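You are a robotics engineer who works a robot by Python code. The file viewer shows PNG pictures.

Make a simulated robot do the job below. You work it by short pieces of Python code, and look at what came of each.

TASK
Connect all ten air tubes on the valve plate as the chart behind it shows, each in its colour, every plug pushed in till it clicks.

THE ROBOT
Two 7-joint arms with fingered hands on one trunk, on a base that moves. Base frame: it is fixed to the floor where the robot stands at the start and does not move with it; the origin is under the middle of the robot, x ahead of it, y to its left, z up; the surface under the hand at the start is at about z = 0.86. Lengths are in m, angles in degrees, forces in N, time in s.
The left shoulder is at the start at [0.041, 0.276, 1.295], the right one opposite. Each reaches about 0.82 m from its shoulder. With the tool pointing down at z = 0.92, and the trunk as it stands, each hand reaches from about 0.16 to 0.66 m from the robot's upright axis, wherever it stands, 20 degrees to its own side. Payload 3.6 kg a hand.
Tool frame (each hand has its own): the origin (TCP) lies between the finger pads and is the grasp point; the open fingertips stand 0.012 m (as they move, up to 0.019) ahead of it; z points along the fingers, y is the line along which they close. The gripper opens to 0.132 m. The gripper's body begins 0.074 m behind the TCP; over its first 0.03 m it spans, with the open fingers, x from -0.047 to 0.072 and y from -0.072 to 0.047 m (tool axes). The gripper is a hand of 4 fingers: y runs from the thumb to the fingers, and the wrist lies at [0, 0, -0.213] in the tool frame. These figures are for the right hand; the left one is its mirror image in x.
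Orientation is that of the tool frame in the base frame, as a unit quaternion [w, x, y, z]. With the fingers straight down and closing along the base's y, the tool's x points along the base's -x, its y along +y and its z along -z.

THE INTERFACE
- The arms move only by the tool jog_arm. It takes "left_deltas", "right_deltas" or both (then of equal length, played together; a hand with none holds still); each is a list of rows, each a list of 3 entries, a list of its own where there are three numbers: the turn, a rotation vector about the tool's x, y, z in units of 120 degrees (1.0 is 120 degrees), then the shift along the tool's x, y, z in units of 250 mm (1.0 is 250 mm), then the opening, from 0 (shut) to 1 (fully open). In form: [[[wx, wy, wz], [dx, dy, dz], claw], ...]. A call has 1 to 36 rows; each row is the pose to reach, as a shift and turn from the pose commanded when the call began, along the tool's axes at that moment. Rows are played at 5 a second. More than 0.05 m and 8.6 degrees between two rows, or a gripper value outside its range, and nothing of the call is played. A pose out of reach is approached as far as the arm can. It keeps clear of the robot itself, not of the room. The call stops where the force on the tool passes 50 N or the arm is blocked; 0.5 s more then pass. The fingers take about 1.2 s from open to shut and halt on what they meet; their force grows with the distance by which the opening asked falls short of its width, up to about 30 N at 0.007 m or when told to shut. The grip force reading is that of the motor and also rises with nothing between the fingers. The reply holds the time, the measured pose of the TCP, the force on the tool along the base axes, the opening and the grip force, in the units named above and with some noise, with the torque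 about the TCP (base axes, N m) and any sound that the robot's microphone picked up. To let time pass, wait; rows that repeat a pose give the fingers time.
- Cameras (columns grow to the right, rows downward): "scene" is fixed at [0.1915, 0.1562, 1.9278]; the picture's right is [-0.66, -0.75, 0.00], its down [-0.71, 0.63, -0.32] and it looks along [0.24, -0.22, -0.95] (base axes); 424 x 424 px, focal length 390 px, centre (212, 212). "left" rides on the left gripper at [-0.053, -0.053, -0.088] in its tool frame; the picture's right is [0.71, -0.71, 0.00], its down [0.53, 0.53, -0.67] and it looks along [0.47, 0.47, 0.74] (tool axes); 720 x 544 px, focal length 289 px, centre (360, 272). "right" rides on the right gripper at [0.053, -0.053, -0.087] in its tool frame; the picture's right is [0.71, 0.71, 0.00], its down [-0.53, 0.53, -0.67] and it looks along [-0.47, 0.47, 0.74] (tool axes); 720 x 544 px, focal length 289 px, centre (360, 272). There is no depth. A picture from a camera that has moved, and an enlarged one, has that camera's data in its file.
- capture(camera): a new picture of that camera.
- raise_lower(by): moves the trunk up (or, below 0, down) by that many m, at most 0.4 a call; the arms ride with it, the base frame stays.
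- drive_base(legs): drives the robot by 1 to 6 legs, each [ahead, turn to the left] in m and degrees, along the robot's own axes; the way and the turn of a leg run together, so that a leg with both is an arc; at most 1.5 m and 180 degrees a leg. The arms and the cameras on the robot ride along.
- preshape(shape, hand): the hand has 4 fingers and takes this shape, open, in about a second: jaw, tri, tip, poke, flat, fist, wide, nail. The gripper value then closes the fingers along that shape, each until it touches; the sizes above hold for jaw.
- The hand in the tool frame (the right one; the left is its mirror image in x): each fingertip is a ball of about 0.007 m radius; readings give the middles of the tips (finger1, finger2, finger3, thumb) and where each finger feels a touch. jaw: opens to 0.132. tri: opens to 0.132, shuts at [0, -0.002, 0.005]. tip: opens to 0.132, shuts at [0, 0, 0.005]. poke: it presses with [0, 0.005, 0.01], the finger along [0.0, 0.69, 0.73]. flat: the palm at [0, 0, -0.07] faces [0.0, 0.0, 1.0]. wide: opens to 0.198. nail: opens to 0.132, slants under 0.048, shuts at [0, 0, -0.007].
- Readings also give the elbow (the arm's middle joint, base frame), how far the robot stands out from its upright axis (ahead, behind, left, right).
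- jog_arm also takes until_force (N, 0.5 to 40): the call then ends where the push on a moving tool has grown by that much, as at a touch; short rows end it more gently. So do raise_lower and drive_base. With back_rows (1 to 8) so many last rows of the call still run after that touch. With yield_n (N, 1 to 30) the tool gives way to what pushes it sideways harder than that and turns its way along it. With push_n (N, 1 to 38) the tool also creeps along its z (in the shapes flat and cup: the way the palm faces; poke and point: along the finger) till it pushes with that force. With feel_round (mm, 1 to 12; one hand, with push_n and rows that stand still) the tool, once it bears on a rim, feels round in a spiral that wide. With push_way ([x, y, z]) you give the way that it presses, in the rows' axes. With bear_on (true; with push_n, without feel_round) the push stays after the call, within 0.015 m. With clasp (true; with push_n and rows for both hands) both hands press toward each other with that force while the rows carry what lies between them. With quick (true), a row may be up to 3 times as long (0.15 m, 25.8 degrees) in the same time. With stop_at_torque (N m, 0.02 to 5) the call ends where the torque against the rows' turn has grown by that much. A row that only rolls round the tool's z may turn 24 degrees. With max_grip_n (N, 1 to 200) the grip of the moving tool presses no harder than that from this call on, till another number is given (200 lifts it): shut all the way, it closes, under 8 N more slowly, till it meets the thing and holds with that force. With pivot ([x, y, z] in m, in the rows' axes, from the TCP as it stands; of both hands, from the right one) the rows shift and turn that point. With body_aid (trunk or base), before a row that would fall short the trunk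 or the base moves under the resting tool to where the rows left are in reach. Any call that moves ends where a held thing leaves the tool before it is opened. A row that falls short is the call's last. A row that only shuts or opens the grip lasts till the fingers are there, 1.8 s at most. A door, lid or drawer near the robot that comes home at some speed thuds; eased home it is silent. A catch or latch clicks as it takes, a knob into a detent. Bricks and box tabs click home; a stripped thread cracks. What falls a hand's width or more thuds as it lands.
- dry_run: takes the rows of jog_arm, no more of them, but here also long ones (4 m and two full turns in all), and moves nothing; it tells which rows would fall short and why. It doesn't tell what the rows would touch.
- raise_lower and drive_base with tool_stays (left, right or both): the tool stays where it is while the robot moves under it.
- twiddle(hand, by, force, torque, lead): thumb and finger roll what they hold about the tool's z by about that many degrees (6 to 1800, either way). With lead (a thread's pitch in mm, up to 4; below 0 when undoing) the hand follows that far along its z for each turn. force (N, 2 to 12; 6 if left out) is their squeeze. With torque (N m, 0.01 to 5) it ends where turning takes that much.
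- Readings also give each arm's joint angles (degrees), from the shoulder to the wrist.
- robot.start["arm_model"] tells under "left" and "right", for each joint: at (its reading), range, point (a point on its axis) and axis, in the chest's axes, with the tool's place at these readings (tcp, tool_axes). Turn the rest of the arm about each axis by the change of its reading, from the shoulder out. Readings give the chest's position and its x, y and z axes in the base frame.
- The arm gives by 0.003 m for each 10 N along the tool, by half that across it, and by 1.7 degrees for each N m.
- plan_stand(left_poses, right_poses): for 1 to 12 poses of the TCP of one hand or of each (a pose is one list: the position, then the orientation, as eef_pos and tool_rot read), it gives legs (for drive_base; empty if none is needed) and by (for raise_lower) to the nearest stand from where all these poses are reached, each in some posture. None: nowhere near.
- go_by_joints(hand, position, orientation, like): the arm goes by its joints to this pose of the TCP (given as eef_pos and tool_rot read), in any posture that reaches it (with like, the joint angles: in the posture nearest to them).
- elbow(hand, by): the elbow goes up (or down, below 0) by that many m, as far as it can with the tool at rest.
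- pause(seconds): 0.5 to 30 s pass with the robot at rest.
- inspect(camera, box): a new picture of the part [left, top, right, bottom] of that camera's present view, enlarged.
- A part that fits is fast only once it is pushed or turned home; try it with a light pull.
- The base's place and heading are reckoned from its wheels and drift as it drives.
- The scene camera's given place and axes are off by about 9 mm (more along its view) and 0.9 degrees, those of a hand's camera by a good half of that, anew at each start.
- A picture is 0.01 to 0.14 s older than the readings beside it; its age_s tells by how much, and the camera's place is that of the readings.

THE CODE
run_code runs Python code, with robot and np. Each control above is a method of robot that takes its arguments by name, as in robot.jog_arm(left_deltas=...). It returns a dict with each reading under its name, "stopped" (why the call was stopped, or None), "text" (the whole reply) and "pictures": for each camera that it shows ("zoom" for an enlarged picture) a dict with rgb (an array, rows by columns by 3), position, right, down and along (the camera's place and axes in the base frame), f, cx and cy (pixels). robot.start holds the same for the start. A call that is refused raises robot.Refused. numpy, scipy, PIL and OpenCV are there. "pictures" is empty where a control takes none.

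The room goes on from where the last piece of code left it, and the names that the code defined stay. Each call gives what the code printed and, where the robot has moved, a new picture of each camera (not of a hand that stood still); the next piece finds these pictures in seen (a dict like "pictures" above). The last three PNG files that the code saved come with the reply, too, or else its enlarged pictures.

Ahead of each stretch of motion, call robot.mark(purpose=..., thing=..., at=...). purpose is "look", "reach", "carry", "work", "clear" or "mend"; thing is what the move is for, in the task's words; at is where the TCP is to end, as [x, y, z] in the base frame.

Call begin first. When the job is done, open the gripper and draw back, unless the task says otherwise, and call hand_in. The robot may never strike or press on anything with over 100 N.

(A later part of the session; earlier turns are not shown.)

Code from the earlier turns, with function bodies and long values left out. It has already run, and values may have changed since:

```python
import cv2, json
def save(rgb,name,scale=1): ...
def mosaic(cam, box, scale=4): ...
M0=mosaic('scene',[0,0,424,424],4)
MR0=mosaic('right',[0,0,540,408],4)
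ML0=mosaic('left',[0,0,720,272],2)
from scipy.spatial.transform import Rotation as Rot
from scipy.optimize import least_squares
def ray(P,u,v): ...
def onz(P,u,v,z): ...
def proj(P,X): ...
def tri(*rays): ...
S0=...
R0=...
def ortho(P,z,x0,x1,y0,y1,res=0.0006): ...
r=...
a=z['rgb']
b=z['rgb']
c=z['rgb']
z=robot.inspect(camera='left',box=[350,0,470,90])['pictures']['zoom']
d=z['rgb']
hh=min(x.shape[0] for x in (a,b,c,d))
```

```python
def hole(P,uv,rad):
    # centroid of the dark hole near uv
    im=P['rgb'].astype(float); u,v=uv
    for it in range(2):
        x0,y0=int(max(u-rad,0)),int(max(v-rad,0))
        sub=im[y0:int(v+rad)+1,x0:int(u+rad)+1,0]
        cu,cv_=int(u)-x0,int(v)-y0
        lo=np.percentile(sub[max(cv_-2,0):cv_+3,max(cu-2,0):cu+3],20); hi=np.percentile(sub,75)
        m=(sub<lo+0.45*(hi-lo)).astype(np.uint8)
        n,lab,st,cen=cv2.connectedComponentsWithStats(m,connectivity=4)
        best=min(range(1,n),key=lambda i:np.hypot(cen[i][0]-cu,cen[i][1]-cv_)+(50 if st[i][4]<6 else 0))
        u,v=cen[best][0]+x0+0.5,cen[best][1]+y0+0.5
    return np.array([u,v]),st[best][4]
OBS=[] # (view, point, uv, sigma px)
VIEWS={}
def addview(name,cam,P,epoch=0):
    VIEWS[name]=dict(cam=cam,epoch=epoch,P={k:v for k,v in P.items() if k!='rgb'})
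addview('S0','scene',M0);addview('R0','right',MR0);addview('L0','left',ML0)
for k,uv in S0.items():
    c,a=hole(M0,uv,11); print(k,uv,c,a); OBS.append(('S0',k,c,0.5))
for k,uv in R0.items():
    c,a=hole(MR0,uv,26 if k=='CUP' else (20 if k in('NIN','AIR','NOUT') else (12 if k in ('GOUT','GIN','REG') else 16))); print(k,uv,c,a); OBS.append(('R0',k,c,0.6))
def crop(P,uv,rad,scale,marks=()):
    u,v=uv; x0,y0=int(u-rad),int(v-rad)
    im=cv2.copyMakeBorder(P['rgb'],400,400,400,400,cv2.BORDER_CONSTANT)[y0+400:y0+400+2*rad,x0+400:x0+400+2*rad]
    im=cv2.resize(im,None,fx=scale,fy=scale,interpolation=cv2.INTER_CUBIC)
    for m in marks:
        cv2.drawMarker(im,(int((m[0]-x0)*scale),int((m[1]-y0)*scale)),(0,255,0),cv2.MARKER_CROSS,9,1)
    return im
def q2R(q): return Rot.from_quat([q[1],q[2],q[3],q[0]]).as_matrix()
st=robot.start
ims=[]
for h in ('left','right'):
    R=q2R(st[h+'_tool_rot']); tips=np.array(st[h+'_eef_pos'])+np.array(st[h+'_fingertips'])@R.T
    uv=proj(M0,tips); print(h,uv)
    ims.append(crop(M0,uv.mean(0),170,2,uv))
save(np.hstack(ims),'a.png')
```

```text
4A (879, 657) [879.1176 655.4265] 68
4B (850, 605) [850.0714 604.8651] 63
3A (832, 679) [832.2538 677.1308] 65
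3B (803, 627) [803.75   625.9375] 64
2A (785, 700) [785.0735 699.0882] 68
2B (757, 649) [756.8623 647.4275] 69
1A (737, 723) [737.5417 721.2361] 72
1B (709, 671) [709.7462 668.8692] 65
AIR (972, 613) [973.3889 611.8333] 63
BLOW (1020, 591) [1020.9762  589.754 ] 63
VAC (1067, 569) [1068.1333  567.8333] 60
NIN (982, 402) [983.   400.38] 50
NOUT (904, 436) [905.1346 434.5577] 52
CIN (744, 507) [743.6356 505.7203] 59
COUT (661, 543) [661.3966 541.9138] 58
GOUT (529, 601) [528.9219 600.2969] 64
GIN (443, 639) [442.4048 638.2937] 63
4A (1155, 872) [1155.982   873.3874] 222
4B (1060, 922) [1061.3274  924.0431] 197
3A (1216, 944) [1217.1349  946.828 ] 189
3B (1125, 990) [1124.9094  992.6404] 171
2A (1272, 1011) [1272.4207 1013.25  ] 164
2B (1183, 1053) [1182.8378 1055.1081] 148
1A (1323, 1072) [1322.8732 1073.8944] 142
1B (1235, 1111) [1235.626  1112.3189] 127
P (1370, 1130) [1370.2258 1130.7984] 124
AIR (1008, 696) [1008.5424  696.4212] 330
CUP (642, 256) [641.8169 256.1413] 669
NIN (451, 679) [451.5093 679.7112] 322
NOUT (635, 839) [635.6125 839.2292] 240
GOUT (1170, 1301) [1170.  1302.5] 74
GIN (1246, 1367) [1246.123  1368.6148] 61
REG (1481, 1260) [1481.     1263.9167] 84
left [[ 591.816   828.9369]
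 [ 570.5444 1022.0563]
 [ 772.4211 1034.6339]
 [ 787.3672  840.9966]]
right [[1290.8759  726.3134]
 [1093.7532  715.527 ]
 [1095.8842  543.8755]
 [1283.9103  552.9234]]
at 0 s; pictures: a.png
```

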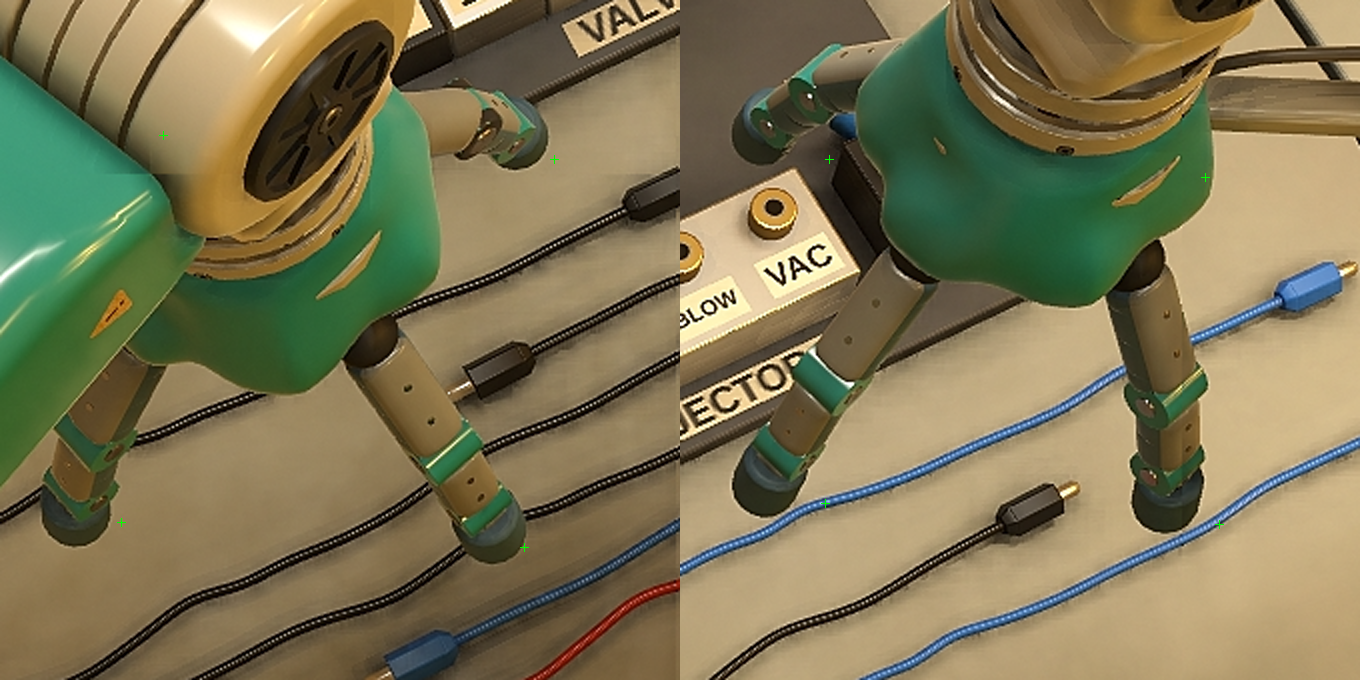

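```python
# extra correspondences
for k,d in {'scrFR':{'S0':(1047,380),'R0':(281,465)},'scrNL':{'R0':(1636,1280),'L0':(383,68)},
 'b1L':{'S0':(905,802),'R0':(1414,762)},'b2L':{'S0':(982,872),'R0':(1558,614)},'b3R':{'S0':(1178,858),'R0':(1535,92)},
 'redR':{'S0':(979,982),'R0':(1785,620),'L0':(1099,90)},'k3L':{'S0':(403,1169),'R0':(1900,1293)},'b4F':{'S0':(270,650),'R0':(1270,1436)},'wF':{'S0':(163,790),'R0':(1443,1485)},
 'b3L':{'S0':(720,1091),'R0':(1889,1011),'L0':(754,264)},'k4L':{'S0':(561,1125),'R0':(1887,1170),'L0':(589,310)},'redL':{'S0':(504,1247),'L0':(565,422)},
 'k2L':{'S0':(760,944),'R0':(1669,974),'L0':(804,40)},'k1R':{'S0':(839,859),'R0':(1524,862)},'k3R':{'S0':(881,922),'R0':(1646,794)},'k4R':{'S0':(1032,892),'R0':(1605,505)}}.items():
    for v,uv in d.items(): OBS.append((v,k,np.array(uv,float),1.0 if k.startswith('scr') else 2.0))
PLUGPTS=['b1L','b2L','b3R','redR','k3L','b4F','wF','b3L','k4L','redL','k2L','k1R','k3R','k4R']
FIX=[] # view, X, uv, sigma
for h,obs in (('left',{1:(76,516),2:(492,530),3:(515,135)}),('right',{0:(487,497),1:(87,483),2:(85,130)})):
    R=q2R(st[h+'_tool_rot']); tips=np.array(st[h+'_eef_pos'])+np.array(st[h+'_fingertips'])@R.T
    uv=proj(M0,tips); c=uv.mean(0); x0,y0=int(c[0]-170),int(c[1]-170)
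    for i,o in obs.items(): FIX.append(('S0',tips[i],np.array([x0+o[0]/2,y0+o[1]/2]),4.0))
def corr(P,e):
    # e: shift (camera axes) and turn (camera axes)
    A=np.stack([P['right'],P['down'],P['along']],1)
    U,_,Vt=np.linalg.svd(A); A=U@Vt
    Q=dict(P); A2=A@Rot.from_rotvec(e[3:6]).as_matrix()
    Q['position']=np.array(P['position'])+A@e[:3]; Q['right'],Q['down'],Q['along']=A2.T
    return Q
def BA0():
    names=sorted({o[1] for o in OBS})
    X0={}
    for n in names:
        o=[o for o in OBS if o[1]==n][0]
        X0[n]=onz(VIEWS[o[0]]['P'],*o[2],0.867 if n in PLUGPTS else 0.9)
    cams=['scene','right','left']
    x0=np.concatenate([np.zeros(18),[0.867,0.9,0.9,0.9]]+[X0[n] for n in names])
    def res(x):
        E={c:x[6*i:6*i+6] for i,c in enumerate(cams)}
        X={n:x[22+3*i:25+3*i] for i,n in enumerate(names)}
        PV={v:corr(d['P'],E[d['cam']]) for v,d in VIEWS.items()}
        r=[(proj(PV[v],X[n])-uv)/s for v,n,uv,s in OBS]
        r+=[(proj(PV[v],Xf)-uv)/s for v,Xf,uv,s in FIX]
        r+=[E['scene']/np.array([.005,.005,.009,.009,.009,.009]),E['right']/np.array([.003,.003,.004,.005,.005,.005]),E['left']/np.array([.003,.003,.004,.005,.005,.005])]
        r+=[[(X[n][2]-x[18])/0.0005 for n in PLUGPTS]]
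        r+=[[(X[n][2]-x[19])/0.0002 for n in ['1A','2A','3A','4A','1B','2B','3B','4B']]]
        r+=[[(X[n][2]-x[20])/0.0002 for n in ['GIN','GOUT','CIN','COUT','NIN','NOUT']]]
        r+=[[(X[n][2]-x[21])/0.0002 for n in ['AIR','BLOW','VAC']]]
        r+=[[(X[n][2]-x[19])/0.01 for n in ['P','REG','CUP']]]
        r+=[[(X['scrFR'][2]-X['scrNL'][2])/0.0003]]
        return np.concatenate(r)
    s=least_squares(res,x0,loss='soft_l1',x_scale=0.001)
    x=s.x
    return {c:x[6*i:6*i+6] for i,c in enumerate(cams)},{n:x[22+3*i:25+3*i] for i,n in enumerate(names)},x[18:22],s
E,X,zs,s=BA0()
print(s.cost,zs)
for c in E: print(c,E[c][:3]*1000,np.degrees(E[c][3:]))
for n in X: print(n,X[n])
d=X['GIN']-X['NIN']; print(np.degrees(np.arctan2(d[1],d[0]))-90)
d=X['1A']-X['4A']; print(np.degrees(np.arctan2(d[1],d[0]))-90,np.linalg.norm(d)/3)
```

```text
12.924699284524738 [0.8688 0.9119 0.9117 0.9119]
scene [0.3922 2.3353 1.1929] [-0.1897  0.8533  0.9045]
right [-1.4481  0.906  -8.2305] [ 0.0112  0.3741 -0.0361]
left [-7.071  -0.3039  0.9957] [ 0.0149 -0.2581  0.0076]
1A [ 0.5585 -0.09    0.9119]
1B [ 0.6023 -0.1022  0.9119]
2A [ 0.5484 -0.1262  0.9119]
2B [ 0.5922 -0.1384  0.9119]
3A [ 0.5383 -0.1624  0.9119]
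3B [ 0.5821 -0.1747  0.9119]
4A [ 0.5281 -0.1986  0.9119]
4B [ 0.5719 -0.2108  0.9119]
AIR [ 0.5074 -0.2729  0.9119]
BLOW [ 0.4968 -0.311   0.9119]
CIN [ 0.6856 -0.2084  0.9117]
COUT [ 0.7037 -0.1437  0.9117]
CUP [ 0.4709 -0.4039  0.9119]
GIN [0.7503 0.0231 0.9117]
GOUT [ 0.7321 -0.0417  0.9117]
NIN [ 0.6311 -0.4038  0.9117]
NOUT [ 0.6492 -0.3391  0.9117]
P [ 0.5689 -0.0527  0.9119]
REG [0.5974 0.0493 0.9119]
VAC [ 0.4862 -0.3492  0.9119]
b1L [ 0.4446 -0.1478  0.8688]
b2L [ 0.3688 -0.1513  0.8688]
b3L [0.378  0.0892 0.8688]
b3R [ 0.2819 -0.2613  0.8688]
b4F [0.8523 0.1183 0.8688]
k1R [ 0.4444 -0.0848  0.8687]
k2L [0.4362 0.0013 0.8689]
k3L [0.4812 0.2787 0.8687]
k3R [ 0.39   -0.0739  0.8687]
k4L [0.433  0.1826 0.8687]
k4R [ 0.3344 -0.1671  0.8688]
redL [0.3965 0.2616 0.8688]
redR [ 0.3132 -0.0932  0.8688]
scrFR [ 0.6272 -0.4761  0.8729]
scrNL [0.5773 0.1563 0.8729]
wF [0.8141 0.2415 0.8689]
-15.600143673907226
-15.583699260797474 0.03760280928155243
at 0 s; pictures: none, as the robot has not moved
```

```python
YAW=np.radians(-15.6)
Rp=Rot.from_euler('z',YAW).as_matrix()
for n in X: print(n,Rp.T@X[n])
M0c=corr(M0,E['scene'])
for n,uv in {'tabFL':(345,1370),'tabFR':(1527,768),'tabBL':(68,655),'tabBR':(1140,205)}.items(): print(n,Rp.T@onz(M0c,*uv,0.861))
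for n,uv in {'plBL':(333,690),'plBR':(1052,371)}.items(): print(n,Rp.T@onz(M0c,*uv,0.872))
MR0c=corr(MR0,E['right'])
print('chart BR',Rp.T@tri(ray(M0c,936,356),ray(MR0c,401,807))[0],tri(ray(M0c,936,356),ray(MR0c,401,807))[1])
print('chart RED r',Rp.T@tri(ray(M0c,744,409),ray(MR0c,691,1228))[0])
P=corr(robot.start['pictures']['right'],E['right'])
print('red label corner',Rp.T@tri(ray(M0c,680,113),ray(P,61,453))[0],tri(ray(M0c,680,113),ray(P,61,453))[1])
print('plate NL',Rp.T@onz(MR0c,1656,1280,0.872))
print('reg knob',Rp.T@onz(MR0c,1538,1345,0.93))
def ortho_p(P,z,x0,x1,y0,y1,res=0.0006,step=0.05):
    xs=np.arange(x1,x0,-res); ys=np.arange(y1,y0,-res)
    X_,Y_=np.meshgrid(xs,ys,indexing='ij')
    W=np.stack([X_,Y_,np.full_like(X_,z)],-1)@Rp.T
    uv=proj(P,W).astype(np.float32)
    im=np.ascontiguousarray(cv2.remap(P['rgb'],uv[...,0]-0.5,uv[...,1]-0.5,cv2.INTER_LINEAR))
    for x in np.arange(np.ceil(x0/step)*step,x1,step):
        r=int((x1-x)/res); cv2.line(im,(0,r),(12,r),(255,255,0),1); cv2.putText(im,'%.2f'%x,(14,r+4),0,0.45,(255,255,0),1)
    for y in np.arange(np.ceil(y0/step)*step,y1,step):
        c=int((y1-y)/res); cv2.line(im,(c,0),(c,12),(255,255,0),1); cv2.putText(im,'%.2f'%y,(c-18,26),0,0.45,(255,255,0),1)
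    return im
save(ortho_p(M0c,0.868,0.12,0.92,-0.5,0.6,0.0007),'a.png')
```

```text
1A [0.5621 0.0635 0.9119]
1B [0.6076 0.0635 0.9119]
2A [0.5621 0.0259 0.9119]
2B [0.6076 0.026  0.9119]
3A [ 0.5621 -0.0116  0.9119]
3B [ 0.6076 -0.0117  0.9119]
4A [ 0.5621 -0.0493  0.9119]
4B [ 0.6076 -0.0493  0.9119]
AIR [ 0.5621 -0.1264  0.9119]
BLOW [ 0.5621 -0.166   0.9119]
CIN [ 0.7164 -0.0164  0.9117]
COUT [0.7164 0.0508 0.9117]
CUP [ 0.5622 -0.2624  0.9119]
GIN [0.7165 0.2241 0.9117]
GOUT [0.7164 0.1567 0.9117]
NIN [ 0.7165 -0.2192  0.9117]
NOUT [ 0.7165 -0.152   0.9117]
P [0.5621 0.1022 0.9119]
REG [0.5621 0.2081 0.9119]
VAC [ 0.5622 -0.2056  0.9119]
b1L [ 0.468  -0.0228  0.8688]
b2L [ 0.3959 -0.0465  0.8688]
b3L [0.3401 0.1875 0.8688]
b3R [ 0.3418 -0.1758  0.8688]
b4F [0.7891 0.3431 0.8688]
k1R [0.4508 0.0379 0.8687]
k2L [0.4198 0.1185 0.8689]
k3L [0.3885 0.3979 0.8687]
k3R [0.3955 0.0336 0.8687]
k4L [0.3679 0.2923 0.8687]
k4R [ 0.3671 -0.0711  0.8688]
redL [0.3116 0.3586 0.8688]
redR [ 0.3268 -0.0056  0.8688]
scrFR [ 0.7321 -0.2899  0.8729]
scrNL [0.514  0.3058 0.8729]
wF [0.7191 0.4515 0.8689]
tabFL [0.2884 0.4812 0.861 ]
tabFR [ 0.2857 -0.4459  0.861 ]
tabBL [0.8591 0.4801 0.861 ]
tabBR [ 0.8542 -0.4507  0.861 ]
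plBL [0.7362 0.3128 0.872 ]
plBR [ 0.7381 -0.298   0.872 ]
chart BR [ 0.7584 -0.2001  0.9277] [np.float64(0.0005450832690765834), np.float64(0.0005450832690765257)]
chart RED r [ 0.7508 -0.0415  0.9931]
red label corner [ 0.8246 -0.0421  1.1781] [np.float64(0.0008010587050672357), np.float64(0.0008010587050674756)]
plate NL [0.5046 0.3124 0.872 ]
reg knob [0.557  0.2599 0.93  ]
at 0 s; pictures: a.png
```

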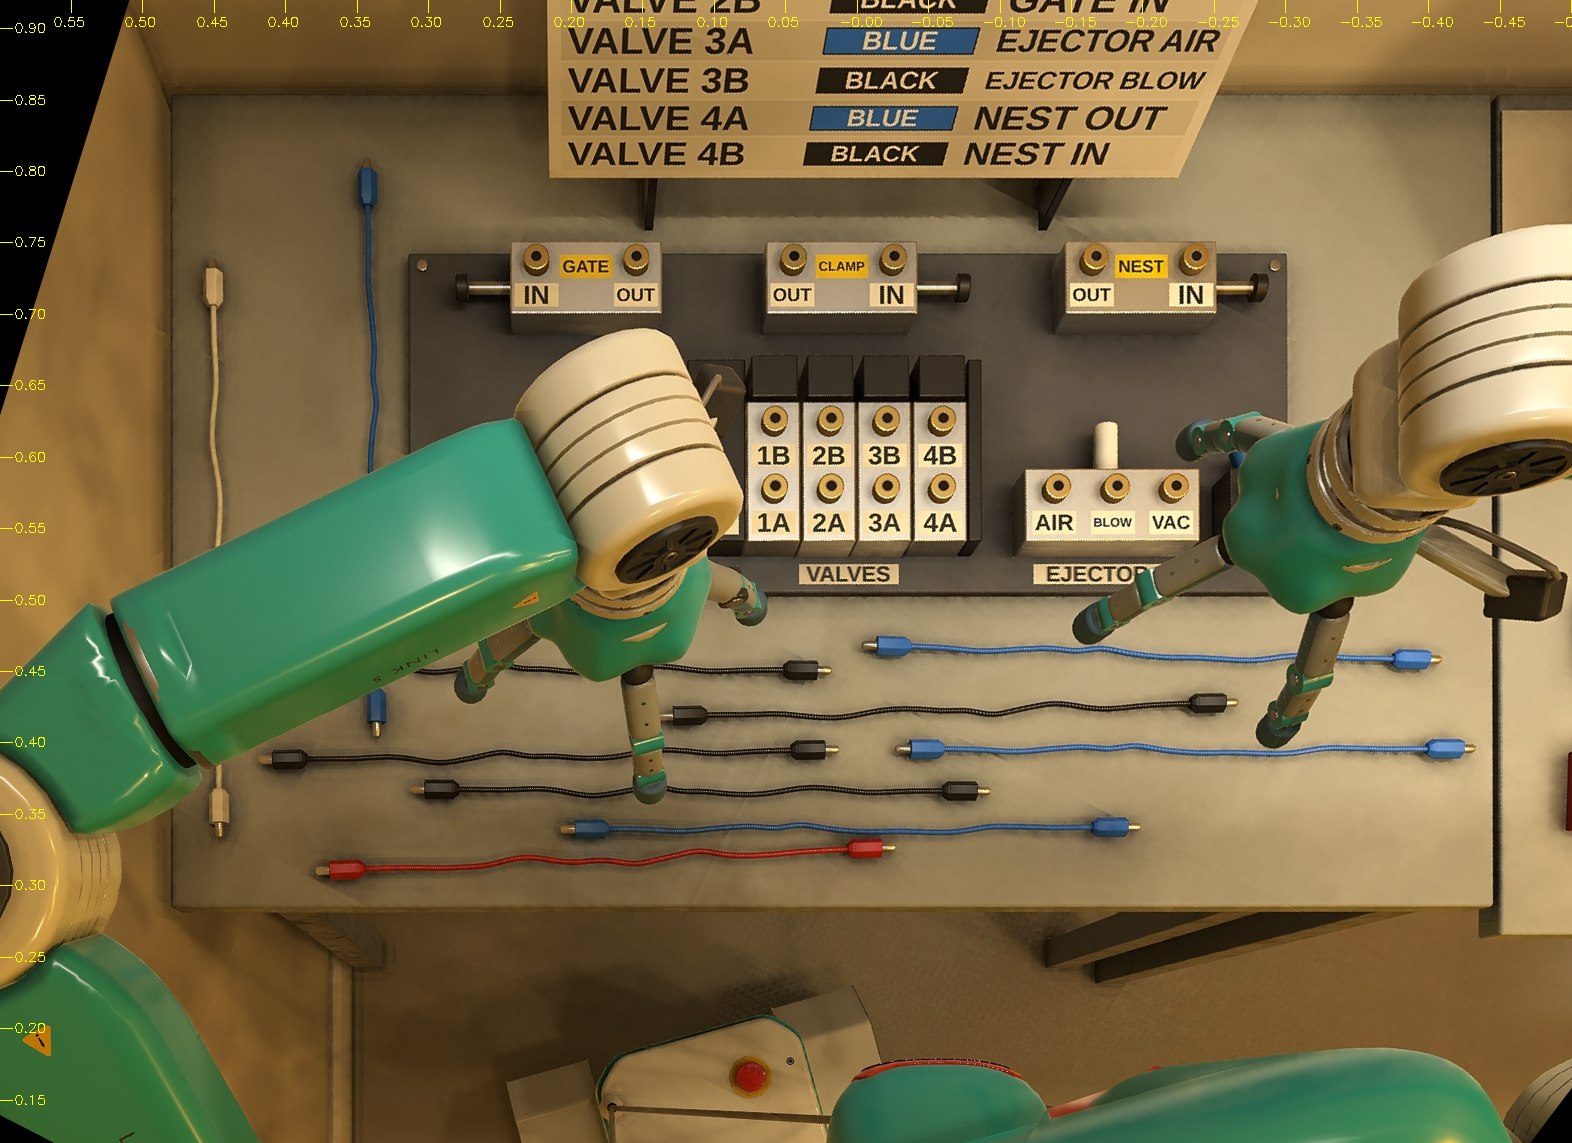

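```python
for uv in [(530,1345),(556,1398)]: print('floor line',Rp.T@onz(M0c,*uv,0.0),Rp.T@onz(M0c,*uv,0.08))
ML0c=corr(ML0,E['left'])
for uv in [(700,385),(820,540)]: print('floor line L',Rp.T@onz(ML0c,*uv,0.0),Rp.T@onz(ML0c,*uv,0.08))
# vertical corner line
o1,d1=ray(M0c,10,606); o2,d2=ray(MR0c,1298,1600)
ab=np.linalg.solve(np.stack([d1[:2],-d2[:2]],1),(o2-o1)[:2]); print('corner',Rp.T@(o1+ab[0]*d1))
AM=robot.start['arm_model']
def rod(a,t):
    K=np.array([[0,-a[2],a[1]],[a[2],0,-a[0]],[-a[1],a[0],0]]); return np.eye(3)+np.sin(t)*K+(1-np.cos(t))*K@K
ARM={}
for h in AM:
    m=AM[h]; ax=np.array(m['axis']); ax/=np.linalg.norm(ax,axis=1)[:,None]
    T=np.array(m['tool_axes']).T; U,_,Vt=np.linalg.svd(T)
    ARM[h]=dict(at=np.radians(m['at']),rng=np.radians(m['range']),pt=np.array(m['point']),ax=ax,tcp=np.array(m['tcp']),R=U@Vt)
def fk(h,q):
    m=ARM[h]; R=np.eye(3); t=np.zeros(3); pts=[];axs=[]
    for i in range(7):
        pts.append(R@m['pt'][i]+t); axs.append(R@m['ax'][i])
        Ri=rod(m['ax'][i],q[i]-m['at'][i]); ti=m['pt'][i]-Ri@m['pt'][i]
        t=R@ti+t; R=R@Ri
    return R@m['tcp']+t,R@m['R'],np.array(pts),np.array(axs)
for h in ARM:
    p,R,pts,axs=fk(h,ARM[h]['at']); print(h,p,np.linalg.norm(pts[3]-pts[1]),np.linalg.norm(pts[5]-pts[3]),np.linalg.norm(p-pts[5]))
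    p,R,pts,axs=fk(h,np.zeros(7)); print(p,R,pts,axs)
save(M0['rgb'][1000:1696,0:1696],'a.png',0.8)
```

```text
floor line [0.3348 0.5035 0.    ] [0.3268 0.491  0.08  ]
floor line [0.267  0.5001 0.    ] [0.2617 0.4877 0.08  ]
floor line L [-0.0745  0.502   0.    ] [-0.0411  0.4795  0.08  ]
floor line L [-0.658   0.4488  0.    ] [-0.5872  0.4297  0.08  ]
corner [0.8553 0.4816 0.9473]
left [ 0.41    0.0741 -0.1084] 0.31329739864863226 0.28946614655258046 0.21290234850747888
[ 0.0197  0.2827 -0.8113] [[ 0.0002  1.      0.0012]
 [ 1.     -0.0002  0.0001]
 [ 0.0001  0.0012 -1.    ]] [[ 0.0189  0.2146  0.0015]
 [ 0.0189  0.2827  0.0015]
 [ 0.019   0.2826 -0.0921]
 [ 0.0483  0.2826 -0.3104]
 [ 0.0193  0.2827 -0.4026]
 [ 0.0195  0.2826 -0.5984]
 [ 0.0195  0.2827 -0.6534]] [[ 0.0003 -0.9553 -0.2955]
 [ 1.      0.0001  0.001 ]
 [-0.001  -0.      1.    ]
 [-0.     -1.     -0.    ]
 [-0.001  -0.0001  1.    ]
 [-0.0001 -1.     -0.0001]
 [-0.0011 -0.0001  1.    ]]
right [ 0.3483 -0.2289 -0.081 ] 0.31331168187605135 0.2894363833383771 0.21290284169075807
[ 0.0195 -0.2826 -0.8112] [[ 0.      1.      0.0009]
 [ 1.     -0.     -0.    ]
 [-0.      0.0009 -1.    ]] [[ 0.0189 -0.2145  0.0015]
 [ 0.0189 -0.2826  0.0016]
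 [ 0.0189 -0.2825 -0.092 ]
 [ 0.0483 -0.2826 -0.3103]
 [ 0.0192 -0.2826 -0.4025]
 [ 0.0194 -0.2826 -0.5983]
 [ 0.0194 -0.2826 -0.6533]] [[-0.0003 -0.9553  0.2955]
 [-1.      0.     -0.0009]
 [ 0.0009  0.     -1.    ]
 [-0.     -1.     -0.    ]
 [ 0.0009  0.0001 -1.    ]
 [ 0.     -1.     -0.    ]
 [ 0.0009 -0.     -1.    ]]
at 0 s; pictures: a.png
```

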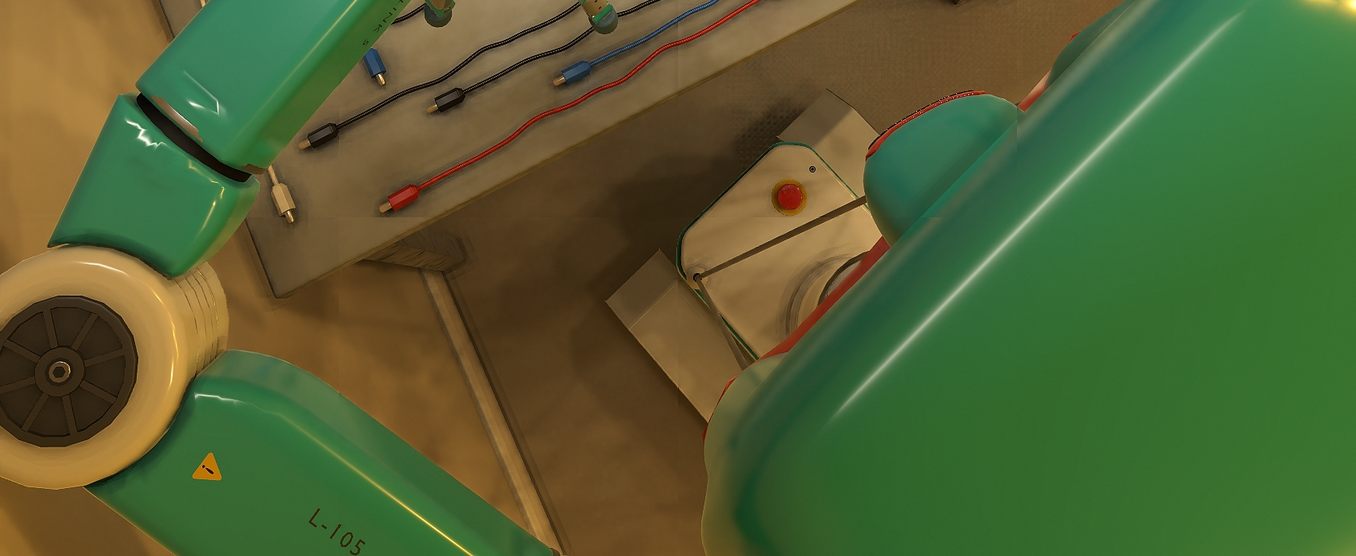

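```python
print('anchor',tri(ray(M0c,871,1347),ray(MR0c,1895,400),ray(ML0c,890,392)))
def plane(P,a,b):
    o,d1=ray(P,*a);_,d2=ray(P,*b); n=np.cross(d1,d2); return n/np.linalg.norm(n),o
A=tri(ray(M0c,871,1347),ray(MR0c,1895,400),ray(ML0c,890,392))[0]
n1,_=plane(M0c,(871,1347),(1085,1248))
for b in [(2160,385),(2045,468)]:
    n2,_=plane(MR0c,(1895,400),b); d=np.cross(n1,n2); d/=d[2]; print(d,A+d*(0.86-A[2]))
MRf=mosaic('right',[360,0,720,544],2); MLf=mosaic('left',[360,0,720,544],2)
save(np.hstack([MRf['rgb'],MLf['rgb']]),'a.png')
```

```text
anchor (array([0.1734, 0.0728, 0.6083]), [np.float64(0.04829617628364099), np.float64(0.10228478736858933), np.float64(0.07842018590226678)])
[-0.0811 -0.2154  1.    ] [0.1529 0.0186 0.86  ]
[-0.0352 -0.0824  1.    ] [0.1645 0.0521 0.86  ]
at 0 s; pictures: a.png
```

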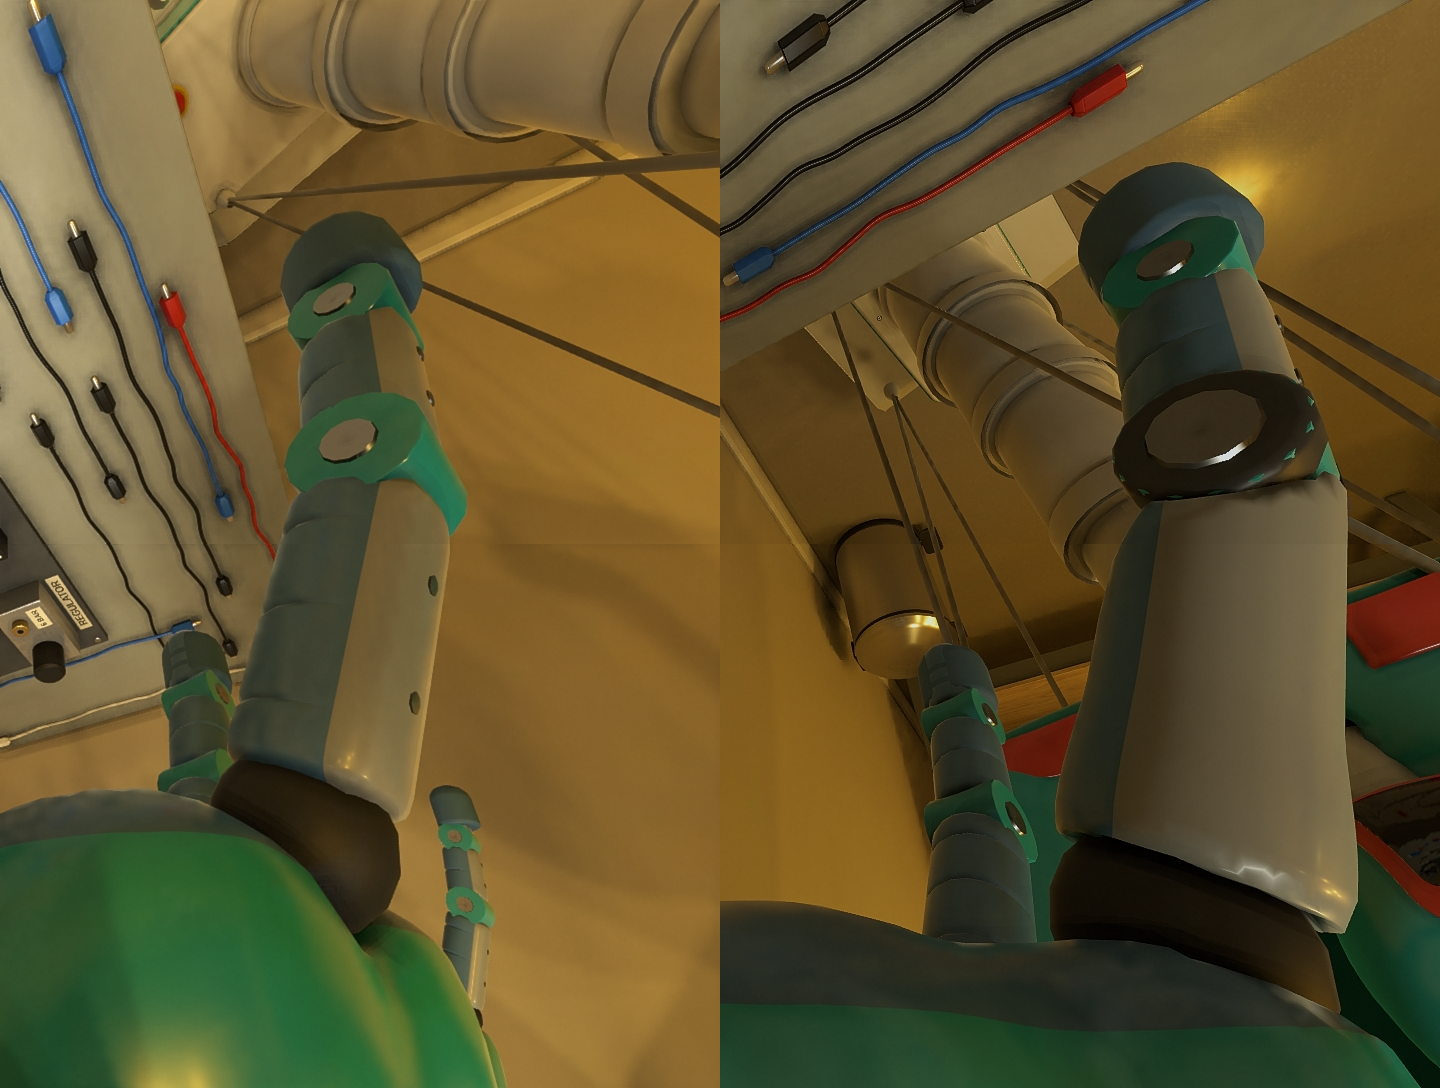

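```python
A,e=tri(ray(M0c,871,1347),ray(MR0c,1895,400)); print('anchor',A,e)
for b in [(2160,385),(2045,468)]:
    n2,_=plane(MR0c,(1895,400),b); d=np.cross(n1,n2); d/=d[2]; print(d,A+d*(0.86-A[2]))
def ik(h,p,R,q0,iters=60,elbow_pref=None):
    q=np.array(q0,float); m=ARM[h]
    for it in range(iters):
        pp,RR,pts,axs=fk(h,q)
        e=np.concatenate([p-pp,0.3*Rot.from_matrix(R@RR.T).as_rotvec()])
        if np.linalg.norm(e)<1e-5: break
        J=np.vstack([np.cross(axs,pp-pts).T,0.3*axs.T])
        dq=J.T@np.linalg.solve(J@J.T+1e-4*np.eye(6),e)
        n=np.abs(dq).max()
        if n>0.3: dq*=0.3/n
        q=np.clip(q+dq,m['rng'][:,0],m['rng'][:,1])
    return q,np.linalg.norm(e),pts
# grasp frame: p = way of the plug's tip, n = side on which the hand leans, al = angle between tool z and p
def toolR(h,p,n,al,camside):
    p=np.array(p,float);p/=np.linalg.norm(p); n=np.array(n,float); n-=p*(n@p); n/=np.linalg.norm(n)
    a=np.radians(al); z=p*np.cos(a)-n*np.sin(a); t=p*np.sin(a)+n*np.cos(a); s=np.cross(n,p)
    c={'+s':s,'-s':-s,'t':t}[camside]
    ct=np.array([1,-1,0.])/np.sqrt(2) if h=='right' else np.array([-1,-1,0.])/np.sqrt(2)
    Bt=np.stack([ct,np.cross([0,0,1.],ct),[0,0,1.]],1); Bw=np.stack([c,np.cross(z,c),z],1)
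    return Bw@Bt.T,s,t,z
def allik(h,p,R,n=40,seed=0):
    rng=np.random.default_rng(seed); out=[]
    for i in range(n):
        m=ARM[h]; q0=rng.uniform(m['rng'][:,0],m['rng'][:,1]); q0[:4]=np.radians([30,30,0,90])+rng.normal(0,0.6,4)
        q0=np.clip(q0,m['rng'][:,0],m['rng'][:,1])
        q,e,pts=ik(h,p,R,q0)
        if e<1e-3: out.append((q,pts))
    return out
def show(h,G,p,n,cs,chest,al=35):
    R,s,t,z=toolR(h,p,n,al,cs); tcp=np.array(G)+0.014*t-0.009*z
    sol=allik(h,tcp-chest,R)
    print(h,G,p,cs,len(sol))
    sol.sort(key=lambda a:a[1][3][2])
    for q,pts in sol[::max(1,len(sol)//6)]: print('   ',np.degrees(q).round(0),(pts[3]+chest).round(2))
chest=np.array([0.10,-0.08,1.2735])
show('left',[0.45,0.038,0.868],[0,-1,0],[0,0,1],'-s',chest)
show('left',[0.6076,0.026,0.928],[0,0,-1],[-1,0,0],'-s',chest)
show('left',[0.39,0.3,0.868],[0,1,0],[0,0,1],'+s',chest)
show('left',[0.39,0.3,0.868],[0,1,0],[0,0,1],'-s',chest)
show('left',[0.7165,0.224,0.928],[0,0,-1],[-1,0,0],'+s',chest)
show('left',[0.7165,0.224,0.928],[0,0,-1],[-1,0,0],'-s',chest)
```

```text
anchor [0.1841 0.1093 0.259 ] [np.float64(0.0006604360687405542), np.float64(0.0006604360687405373)]
[-0.0811 -0.2154  1.    ] [ 0.1354 -0.0201  0.86  ]
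[-0.0352 -0.0824  1.    ] [0.163  0.0598 0.86  ]
left [0.45, 0.038, 0.868] [0, -1, 0] -s 29
    [   3.   -1.    3.  101.   55. -100.  -35.] [0.16 0.2  0.96]
    [  4.  16. -12. 101.  69. -84. -26.] [0.17 0.28 0.98]
    [   8.  -20.   23.  102. -145.  115.  130.] [0.18 0.11 0.98]
    [  8.  28. -24. 102.  79. -71. -22.] [0.19 0.34 1.  ]
    [ 19.  44. -45. 102.  93. -50. -21.] [0.24 0.4  1.06]
    [ 38.  55. -73. 103. -65.  29. 151.] [0.3  0.42 1.14]
    [  67.   54. -113.  103. -164.  -16.  -96.] [0.38 0.39 1.22]
    [  72.   51. -122.  103.   38.   18.   65.] [0.39 0.37 1.24]
left [0.6076, 0.026, 0.928] [0, 0, -1] -s 30
    [ 17.  -8. -20. 102. 164.  87.  67.] [0.23 0.14 0.99]
    [ 14. -15. -15. 102. 159.  85.  60.] [0.22 0.11 0.99]
    [ 12. -23.  -9. 101. 153.  81.  52.] [0.2  0.07 1.  ]
    [  41.   25.  -56.  103. -164.   87.  112.] [0.35 0.29 1.07]
    [  41.   25.  -56.  103. -164.   87.  112.] [0.35 0.29 1.07]
    [  53.   32.  -71.  103. -155.   81.  127.] [0.39 0.3  1.13]
left [0.39, 0.3, 0.868] [0, 1, 0] +s 23
    [ -7.  -1. -15. 110. 120. 108. 130.] [0.11 0.19 0.96]
    [  -4.    6.  -20.  111.  -54. -115.  -46.] [0.12 0.22 0.96]
    [ -8.  -6. -12. 110. 116. 104. 127.] [0.11 0.16 0.96]
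    [-10. -23.   1. 110. 104.  86. 121.] [0.1  0.08 0.99]
    [  57.   46. -102.  112.   52. -115.   46.] [0.37 0.37 1.17]
    [  57.   46. -102.  112. -128.  115. -134.] [0.37 0.37 1.17]
    [  57.   46. -102.  112.   52. -115.   46.] [0.37 0.37 1.17]
    [  57.   46. -102.  112.   52. -115.   46.] [0.37 0.37 1.17]
left [0.39, 0.3, 0.868] [0, 1, 0] -s 30
    [  -5.    4.  -19.  111.  -55. -113.  133.] [0.12 0.22 0.96]
    [  -4.    6.  -20.  111.  -54. -115.  134.] [0.12 0.22 0.96]
    [ -4.   6. -20. 111. 126. 115. -46.] [0.12 0.22 0.96]
    [-10. -23.   1. 110. -76. -86. 121.] [0.1  0.08 0.99]
    [  57.   46. -102.  112. -128.  115.   46.] [0.37 0.37 1.17]
    [  57.   46. -102.  112.   52. -115. -134.] [0.37 0.37 1.17]
left [0.7165, 0.224, 0.928] [0, 0, -1] +s 25
    [ 30.   1.  14.  85.  -1. -78.  39.] [0.3  0.2  1.02]
    [ 35. -12.  32.  85. -12. -76.  24.] [0.31 0.13 1.03]
    [  38.  -15.   39.   85.  164.   75. -160.] [0.32 0.12 1.04]
    [ 36.  39. -35.  85.  31. -66.  82.] [0.32 0.36 1.09]
    [ 42.  45. -47.  86.  37. -61.  90.] [0.34 0.38 1.13]
    [  56.   53.  -71.   86. -136.   51.  -75.] [0.36 0.4  1.19]
    [  93.   46. -133.   86.   44.  -24.  149.] [0.42 0.32 1.33]
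left [0.7165, 0.224, 0.928] [0, 0, -1] -s 29
    [  28.    8.    5.   85.    6.  -78. -132.] [0.3  0.23 1.02]
    [  29.   20.   -9.   85. -164.   75.   61.] [0.3  0.29 1.03]
    [ 38. -15.  39.  85. 164.  75.  20.] [0.32 0.11 1.04]
    [  31.   28.  -19.   85. -157.   72.   70.] [0.31 0.32 1.05]
    [  35.   37.  -32.   85.   30.  -68. -101.] [0.32 0.36 1.08]
    [  38.   42.  -40.   85. -146.   64.   85.] [0.33 0.37 1.11]
    [  50.   51.  -62.   86. -138.   55.   99.] [0.35 0.39 1.17]
    [  98.   39. -145.   85.   34.  -18.  -11.] [0.43 0.29 1.35]
at 0 s; pictures: none, as the robot has not moved
```

```python
for uv in [(1195,1000),(1245,990),(580,1325)]: print('leg',Rp.T@onz(M0c,*uv,0.0))
zz=robot.inspect(camera='left',box=[500,0,620,90])['pictures']['zoom']; Pz=corr(zz,E['left'])
a=ortho_p(Pz,0.8688,0.305,0.345,-0.04,0.03,0.0001,0.01)
zz=robot.inspect(camera='right',box=[340,0,460,90])['pictures']['zoom']; Pz=corr(zz,E['right'])
b=ortho_p(Pz,0.8688,0.322,0.362,-0.21,-0.14,0.0001,0.01)
hh=min(a.shape[0],b.shape[0])
save(np.hstack([a[:hh],b[:hh]]),'a.png')
# block top height from a corner seen twice
print('4A block corner',tri(ray(M0c,921,690),ray(MR0c,1205,784)))
print('ejector corner',tri(ray(M0c,962,661),ray(MR0c,1131,684)),tri(ray(M0c,937,611),ray(MR0c,1022,749)))
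def R2q(R):
    q=Rot.from_matrix(R).as_quat(); return [q[3],q[0],q[1],q[2]]
def gpose(h,G,p,n,cs,al=35):
    R,s,t,z=toolR(h,p,n,al,cs); return np.array(G)+0.014*t-0.009*z,R
def emul(h,G,p,n,cs,base):
    tcp,R=gpose(h,G,p,n,cs); tcp=tcp-np.array([base[0],base[1],0]); return list(tcp)+R2q(R)
for base in [(0.10,-0.08),(0.12,-0.08)]:
    L=[emul('left',G,p,n,cs,base) for G,p,n,cs in [([0.327,0,0.868],[0,-1,0],[0,0,1],'-s'),([0.312,0.355,0.868],[0,1,0],[0,0,1],'+s'),([0.45,0.4,0.868],[0,1,0],[0,0,1],'+s'),([0.789,0.343,0.868],[1,0,0],[0,0,1],'+s'),([0.7165,0.224,0.928],[0,0,-1],[-1,0,0],'-s'),([0.7165,-0.016,0.928],[0,0,-1],[-1,0,0],'-s'),([0.6076,-0.05,0.928],[0,0,-1],[-1,0,0],'-s')]]
    Rr=[emul('right',G,p,n,cs,base) for G,p,n,cs in [([0.468,-0.023,0.868],[0,1,0],[0,0,1],'+s'),([0.42,0.118,0.868],[0,1,0],[0,0,1],'+s'),([0.34,0.187,0.868],[0,1,0],[0,0,1],'+s'),([0.7165,-0.152,0.928],[0,0,-1],[-1,0,0],'+s'),([0.396,-0.41,0.868],[0,-1,0],[0,0,1],'-s')]]
    r=robot.plan_stand(left_poses=L,right_poses=Rr); print(base,r['text'])
    for i,l in enumerate(L): print('L',i,robot.plan_stand(left_poses=[l])['text'])
    for i,l in enumerate(Rr): print('R',i,robot.plan_stand(right_poses=[l])['text'])
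```

```text
leg [ 0.3338 -0.4101  0.    ]
leg [ 0.316  -0.4734  0.    ]
leg [0.3286 0.4421 0.    ]
4A block corner (array([ 0.4914, -0.2058,  0.9021]), [np.float64(0.000277762467584205), np.float64(0.00027776246758408124)])
ejector corner (array([ 0.4876, -0.2457,  0.8926]), [np.float64(0.0028597516015801726), np.float64(0.0028597516015801184)]) (array([ 0.5297, -0.2591,  0.8979]), [np.float64(0.0007609228685460572), np.float64(0.0007609228685458509)])
(0.1, -0.08) legs: [[0.0, 45.0], [0.1061, 0.0], [0.0, -45.0]]
by: 0.0
L 0 legs: []
by: 0.0
L 1 legs: []
by: 0.0
L 2 legs: []
by: 0.0
L 3 legs: [[0.075, 0.0]]
by: -0.1
L 4 legs: []
by: 0.0
L 5 legs: [[0.075, 0.0]]
by: 0.0
L 6 legs: []
by: 0.0
R 0 legs: []
by: 0.0
R 1 legs: []
by: -0.1
R 2 legs: []
by: -0.1
R 3 legs: [[0.075, 0.0]]
by: 0.0
R 4 legs: []
by: 0.0
(0.12, -0.08) legs: [[0.0, 45.0], [0.1061, 0.0], [0.0, -45.0]]
by: 0.0
L 0 legs: []
by: 0.0
L 1 legs: []
by: 0.0
L 2 legs: []
by: 0.0
L 3 legs: []
by: -0.2
L 4 legs: []
by: 0.0
L 5 legs: []
by: -0.1
L 6 legs: []
by: 0.0
R 0 legs: []
by: 0.0
R 1 legs: []
by: -0.1
R 2 legs: [[0.0, -90.0], [-0.075, 0.0], [0.0, 90.0]]
by: 0.0
R 3 legs: []
by: -0.1
R 4 legs: []
by: 0.0
at 0 s; pictures: scene, a.png
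```

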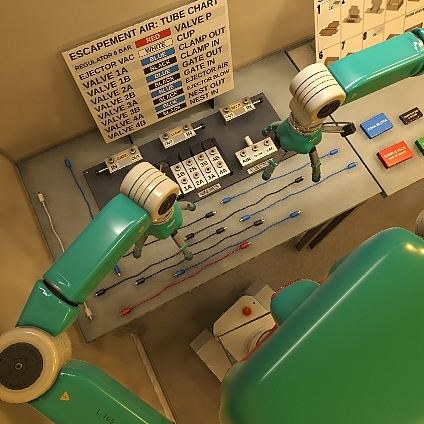

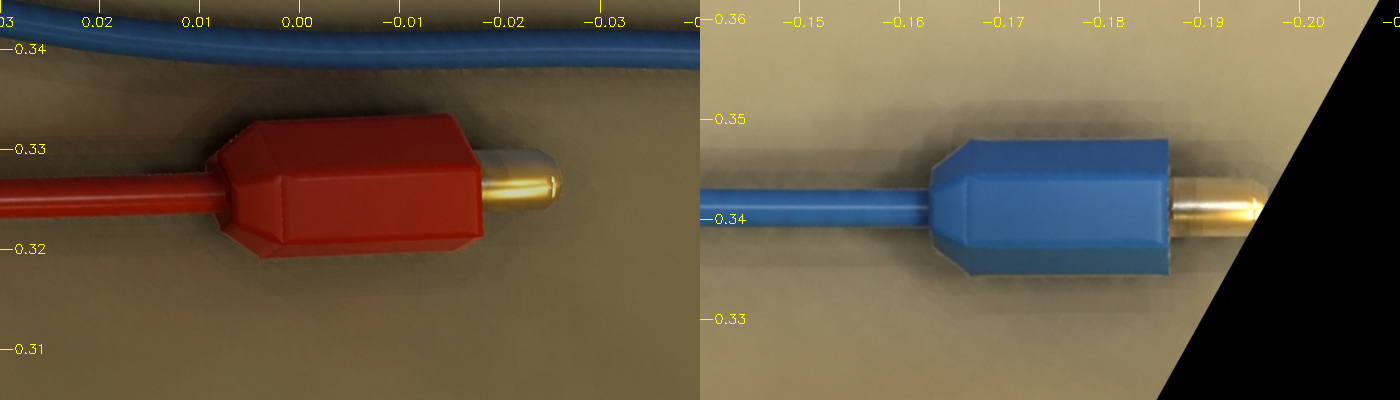

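```python
n1b,_=plane(M0c,(871,1347),(945,1460)); n2,_=plane(MR0c,(1895,400),(2045,468)); d=np.cross(n1b,n2); d/=d[2]; print(d,A+d*(0.86-A[2]))
def legs_end(legs,x=0,y=0,th=15.6):
    tr=[]
    for dd,a in legs:
        for i in range(50):
            th+=a/100; x+=dd/50*np.cos(np.radians(th)); y+=dd/50*np.sin(np.radians(th)); th+=a/100; tr.append((x,y,th))
    return np.array(tr)
f=lambda v:legs_end([[0.03,v[0]],[v[1],-15.6-v[0]]])[-1,:2]-[0.12,-0.07]
s=least_squares(f,[-70,0.13]); print(s.x,s.fun); print(legs_end([[0.03,s.x[0]],[s.x[1],-15.6-s.x[0]]])[::10])
save(M0['rgb'][1050:1696,800:1500],'a.png')
```

```text
[-0.095   0.0431  1.    ] [0.127  0.1353 0.86  ]
[-79.2106   0.1174] [0. 0.]
[[  0.0006   0.0002  14.0158]
 [  0.0065   0.0008  -1.8263]
 [  0.0124  -0.0002 -17.6684]
 [  0.0178  -0.0028 -33.5105]
 [  0.0223  -0.0068 -49.3527]
 [  0.0263  -0.0133 -62.3384]
 [  0.0395  -0.0328 -49.6162]
 [  0.0565  -0.0488 -36.8941]
 [  0.0767  -0.0607 -24.172 ]
 [  0.099   -0.0679 -11.4499]]
at 0 s; pictures: a.png
```

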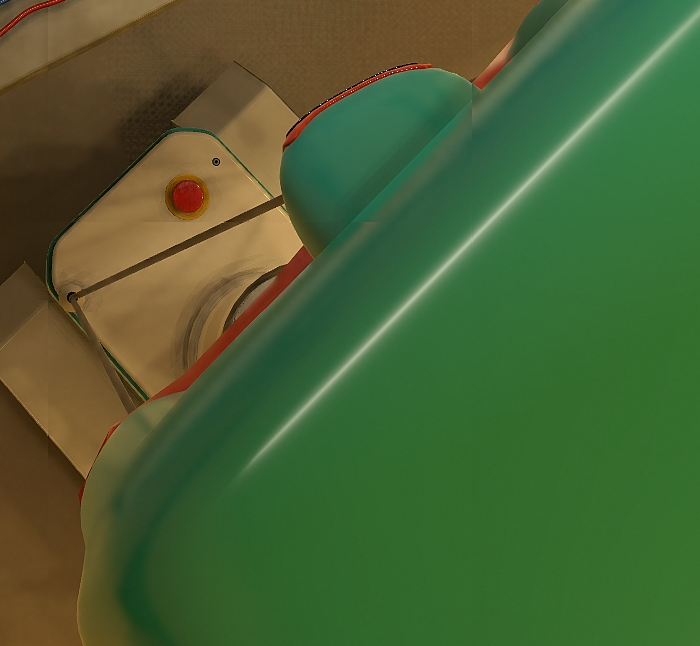

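```python
robot.mark(purpose='reach',thing='air tubes on the valve plate',at=[0.52,-0.14,1.16])
r=robot.drive_base(legs=[[0,-57.6],[0.065,0],[0.078,42]])
print(r['text']); LAST=r
for k,v in r['pictures'].items(): print(k,v['position'],v['along'])
```

```text
time_s: 6.2
left_eef_pos: [0.5117, -0.1465, 1.1604]
left_tool_rot: [-0.001, 0.149, 0.989, 0.0]
left_wrist_force: [0.5, -0.1, -0.5]
left_torque: [-0.04, 0.02, -0.01]
left_width: 0.1321
left_gripper_force: 0.0
left_shape: jaw
left_fingertips: [[-0.0728, 0.0, 0.0041], [0.0008, 0.0725, 0.0046], [0.0733, 0.0007, 0.0046], [0.0, -0.0727, 0.006]]
left_joint angles: [94.9, 39.3, -70.6, 100.3, -78.6, 93.0, -9.0]
left_elbow: [0.5262, 0.1448, 1.3562]
right_eef_pos: [0.3637, -0.4172, 1.1895]
right_tool_rot: [-0.001, 0.149, 0.989, 0.001]
right_wrist_force: [0.8, -0.5, -0.1]
right_torque: [0.0, 0.02, -0.02]
right_width: 0.1318
right_gripper_force: 0.2
right_shape: jaw
right_fingertips: [[0.072, -0.0004, 0.0049], [-0.0003, 0.0718, 0.0048], [-0.0719, -0.0005, 0.0052], [-0.0005, -0.0728, 0.0056]]
right_joint angles: [90.7, 71.1, -65.7, 124.6, -70.3, 93.3, 164.5]
right_elbow: [0.1874, -0.6451, 1.376]
trunk travel left (down, up): [-0.55, 0.126]
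robot x, y, heading: [0.0938, -0.0933, -17.0]
stands out: [0.493, 0.259, 0.408, 0.561]
chest position: [0.0973, -0.0969, 1.2722]
chest axes: [[0.956, -0.2934, -0.0047], [0.2934, 0.956, -0.0001], [0.0045, -0.0013, 1.0]]
at 6 s; pictures: scene, right, left
```

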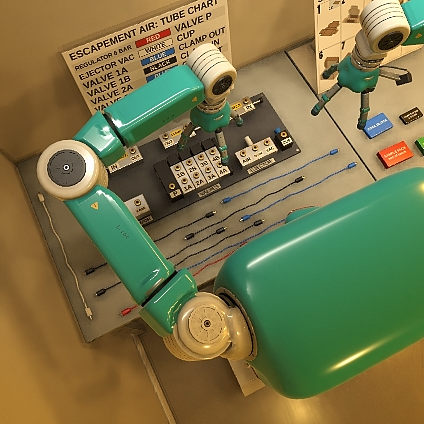

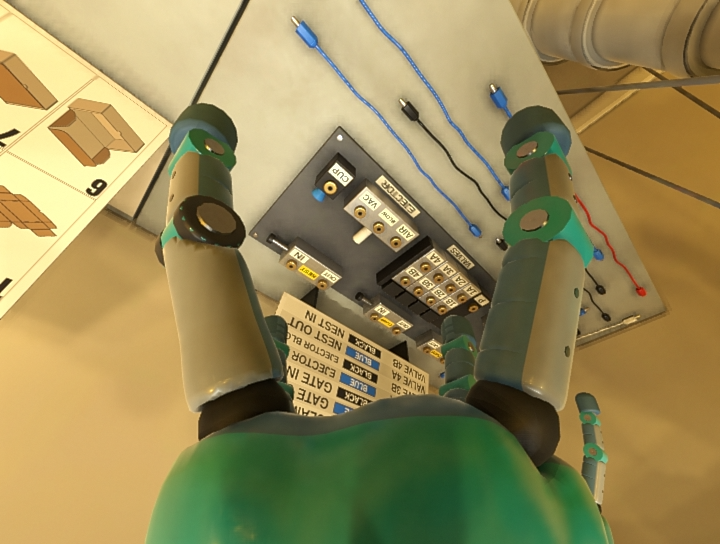

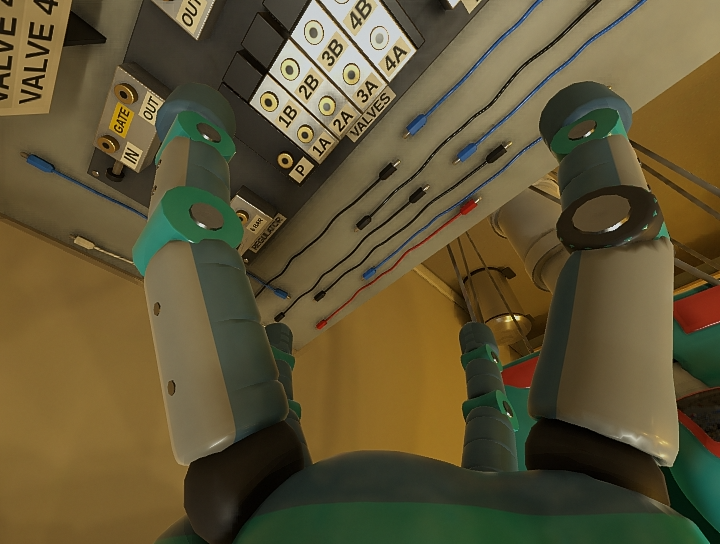

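```python
for h in ('left','right'):
    for nm,rr,pp in (('start',robot.start,robot.start['pictures'][h]),('now',LAST,seen[h])):
        R=q2R(rr[h+'_tool_rot']); print(h,nm,R.T@(pp['position']-np.array(rr[h+'_eef_pos'])),R.T@pp['along'],R.T@pp['right'])
print(LAST['left_eef_pos'],LAST['left_tool_rot'],LAST['left_joint angles'],repr(seen['left']['position']),seen['left']['along'].tolist())
M1=mosaic('scene',[0,0,424,424],4)
ML1=mosaic('left',[0,0,540,408],4)
MR1=mosaic('right',[180,0,720,408],4)
save(ML1['rgb'][:1400],'a.png',0.75); save(MR1['rgb'][:1500,200:2000],'b.png',0.85); save(M1['rgb'][300:1350,100:1560],'c.png')
```

```text
left start [-0.0508 -0.0542 -0.0862] [0.4724 0.4728 0.7438] [ 0.7073 -0.707   0.0004]
left now [-0.0528 -0.0533 -0.0871] [0.4732 0.4729 0.7432] [ 0.7072 -0.7071 -0.0002]
right start [ 0.0534 -0.0531 -0.0884] [-0.4734  0.4709  0.7444] [0.707  0.7072 0.0023]
right now [ 0.0528 -0.0536 -0.0862] [-0.4733  0.4732  0.743 ] [0.7074 0.7069 0.0005]
[0.5117, -0.1465, 1.1604] [-0.001, 0.149, 0.989, 0.0] [94.9, 39.3, -70.6, 100.3, -78.6, 93.0, -9.0] array([ 0.5466, -0.213 ,  1.2474]) [-0.3143, 0.5915, -0.7424]
at 6 s; pictures: a.png, b.png, c.png
```

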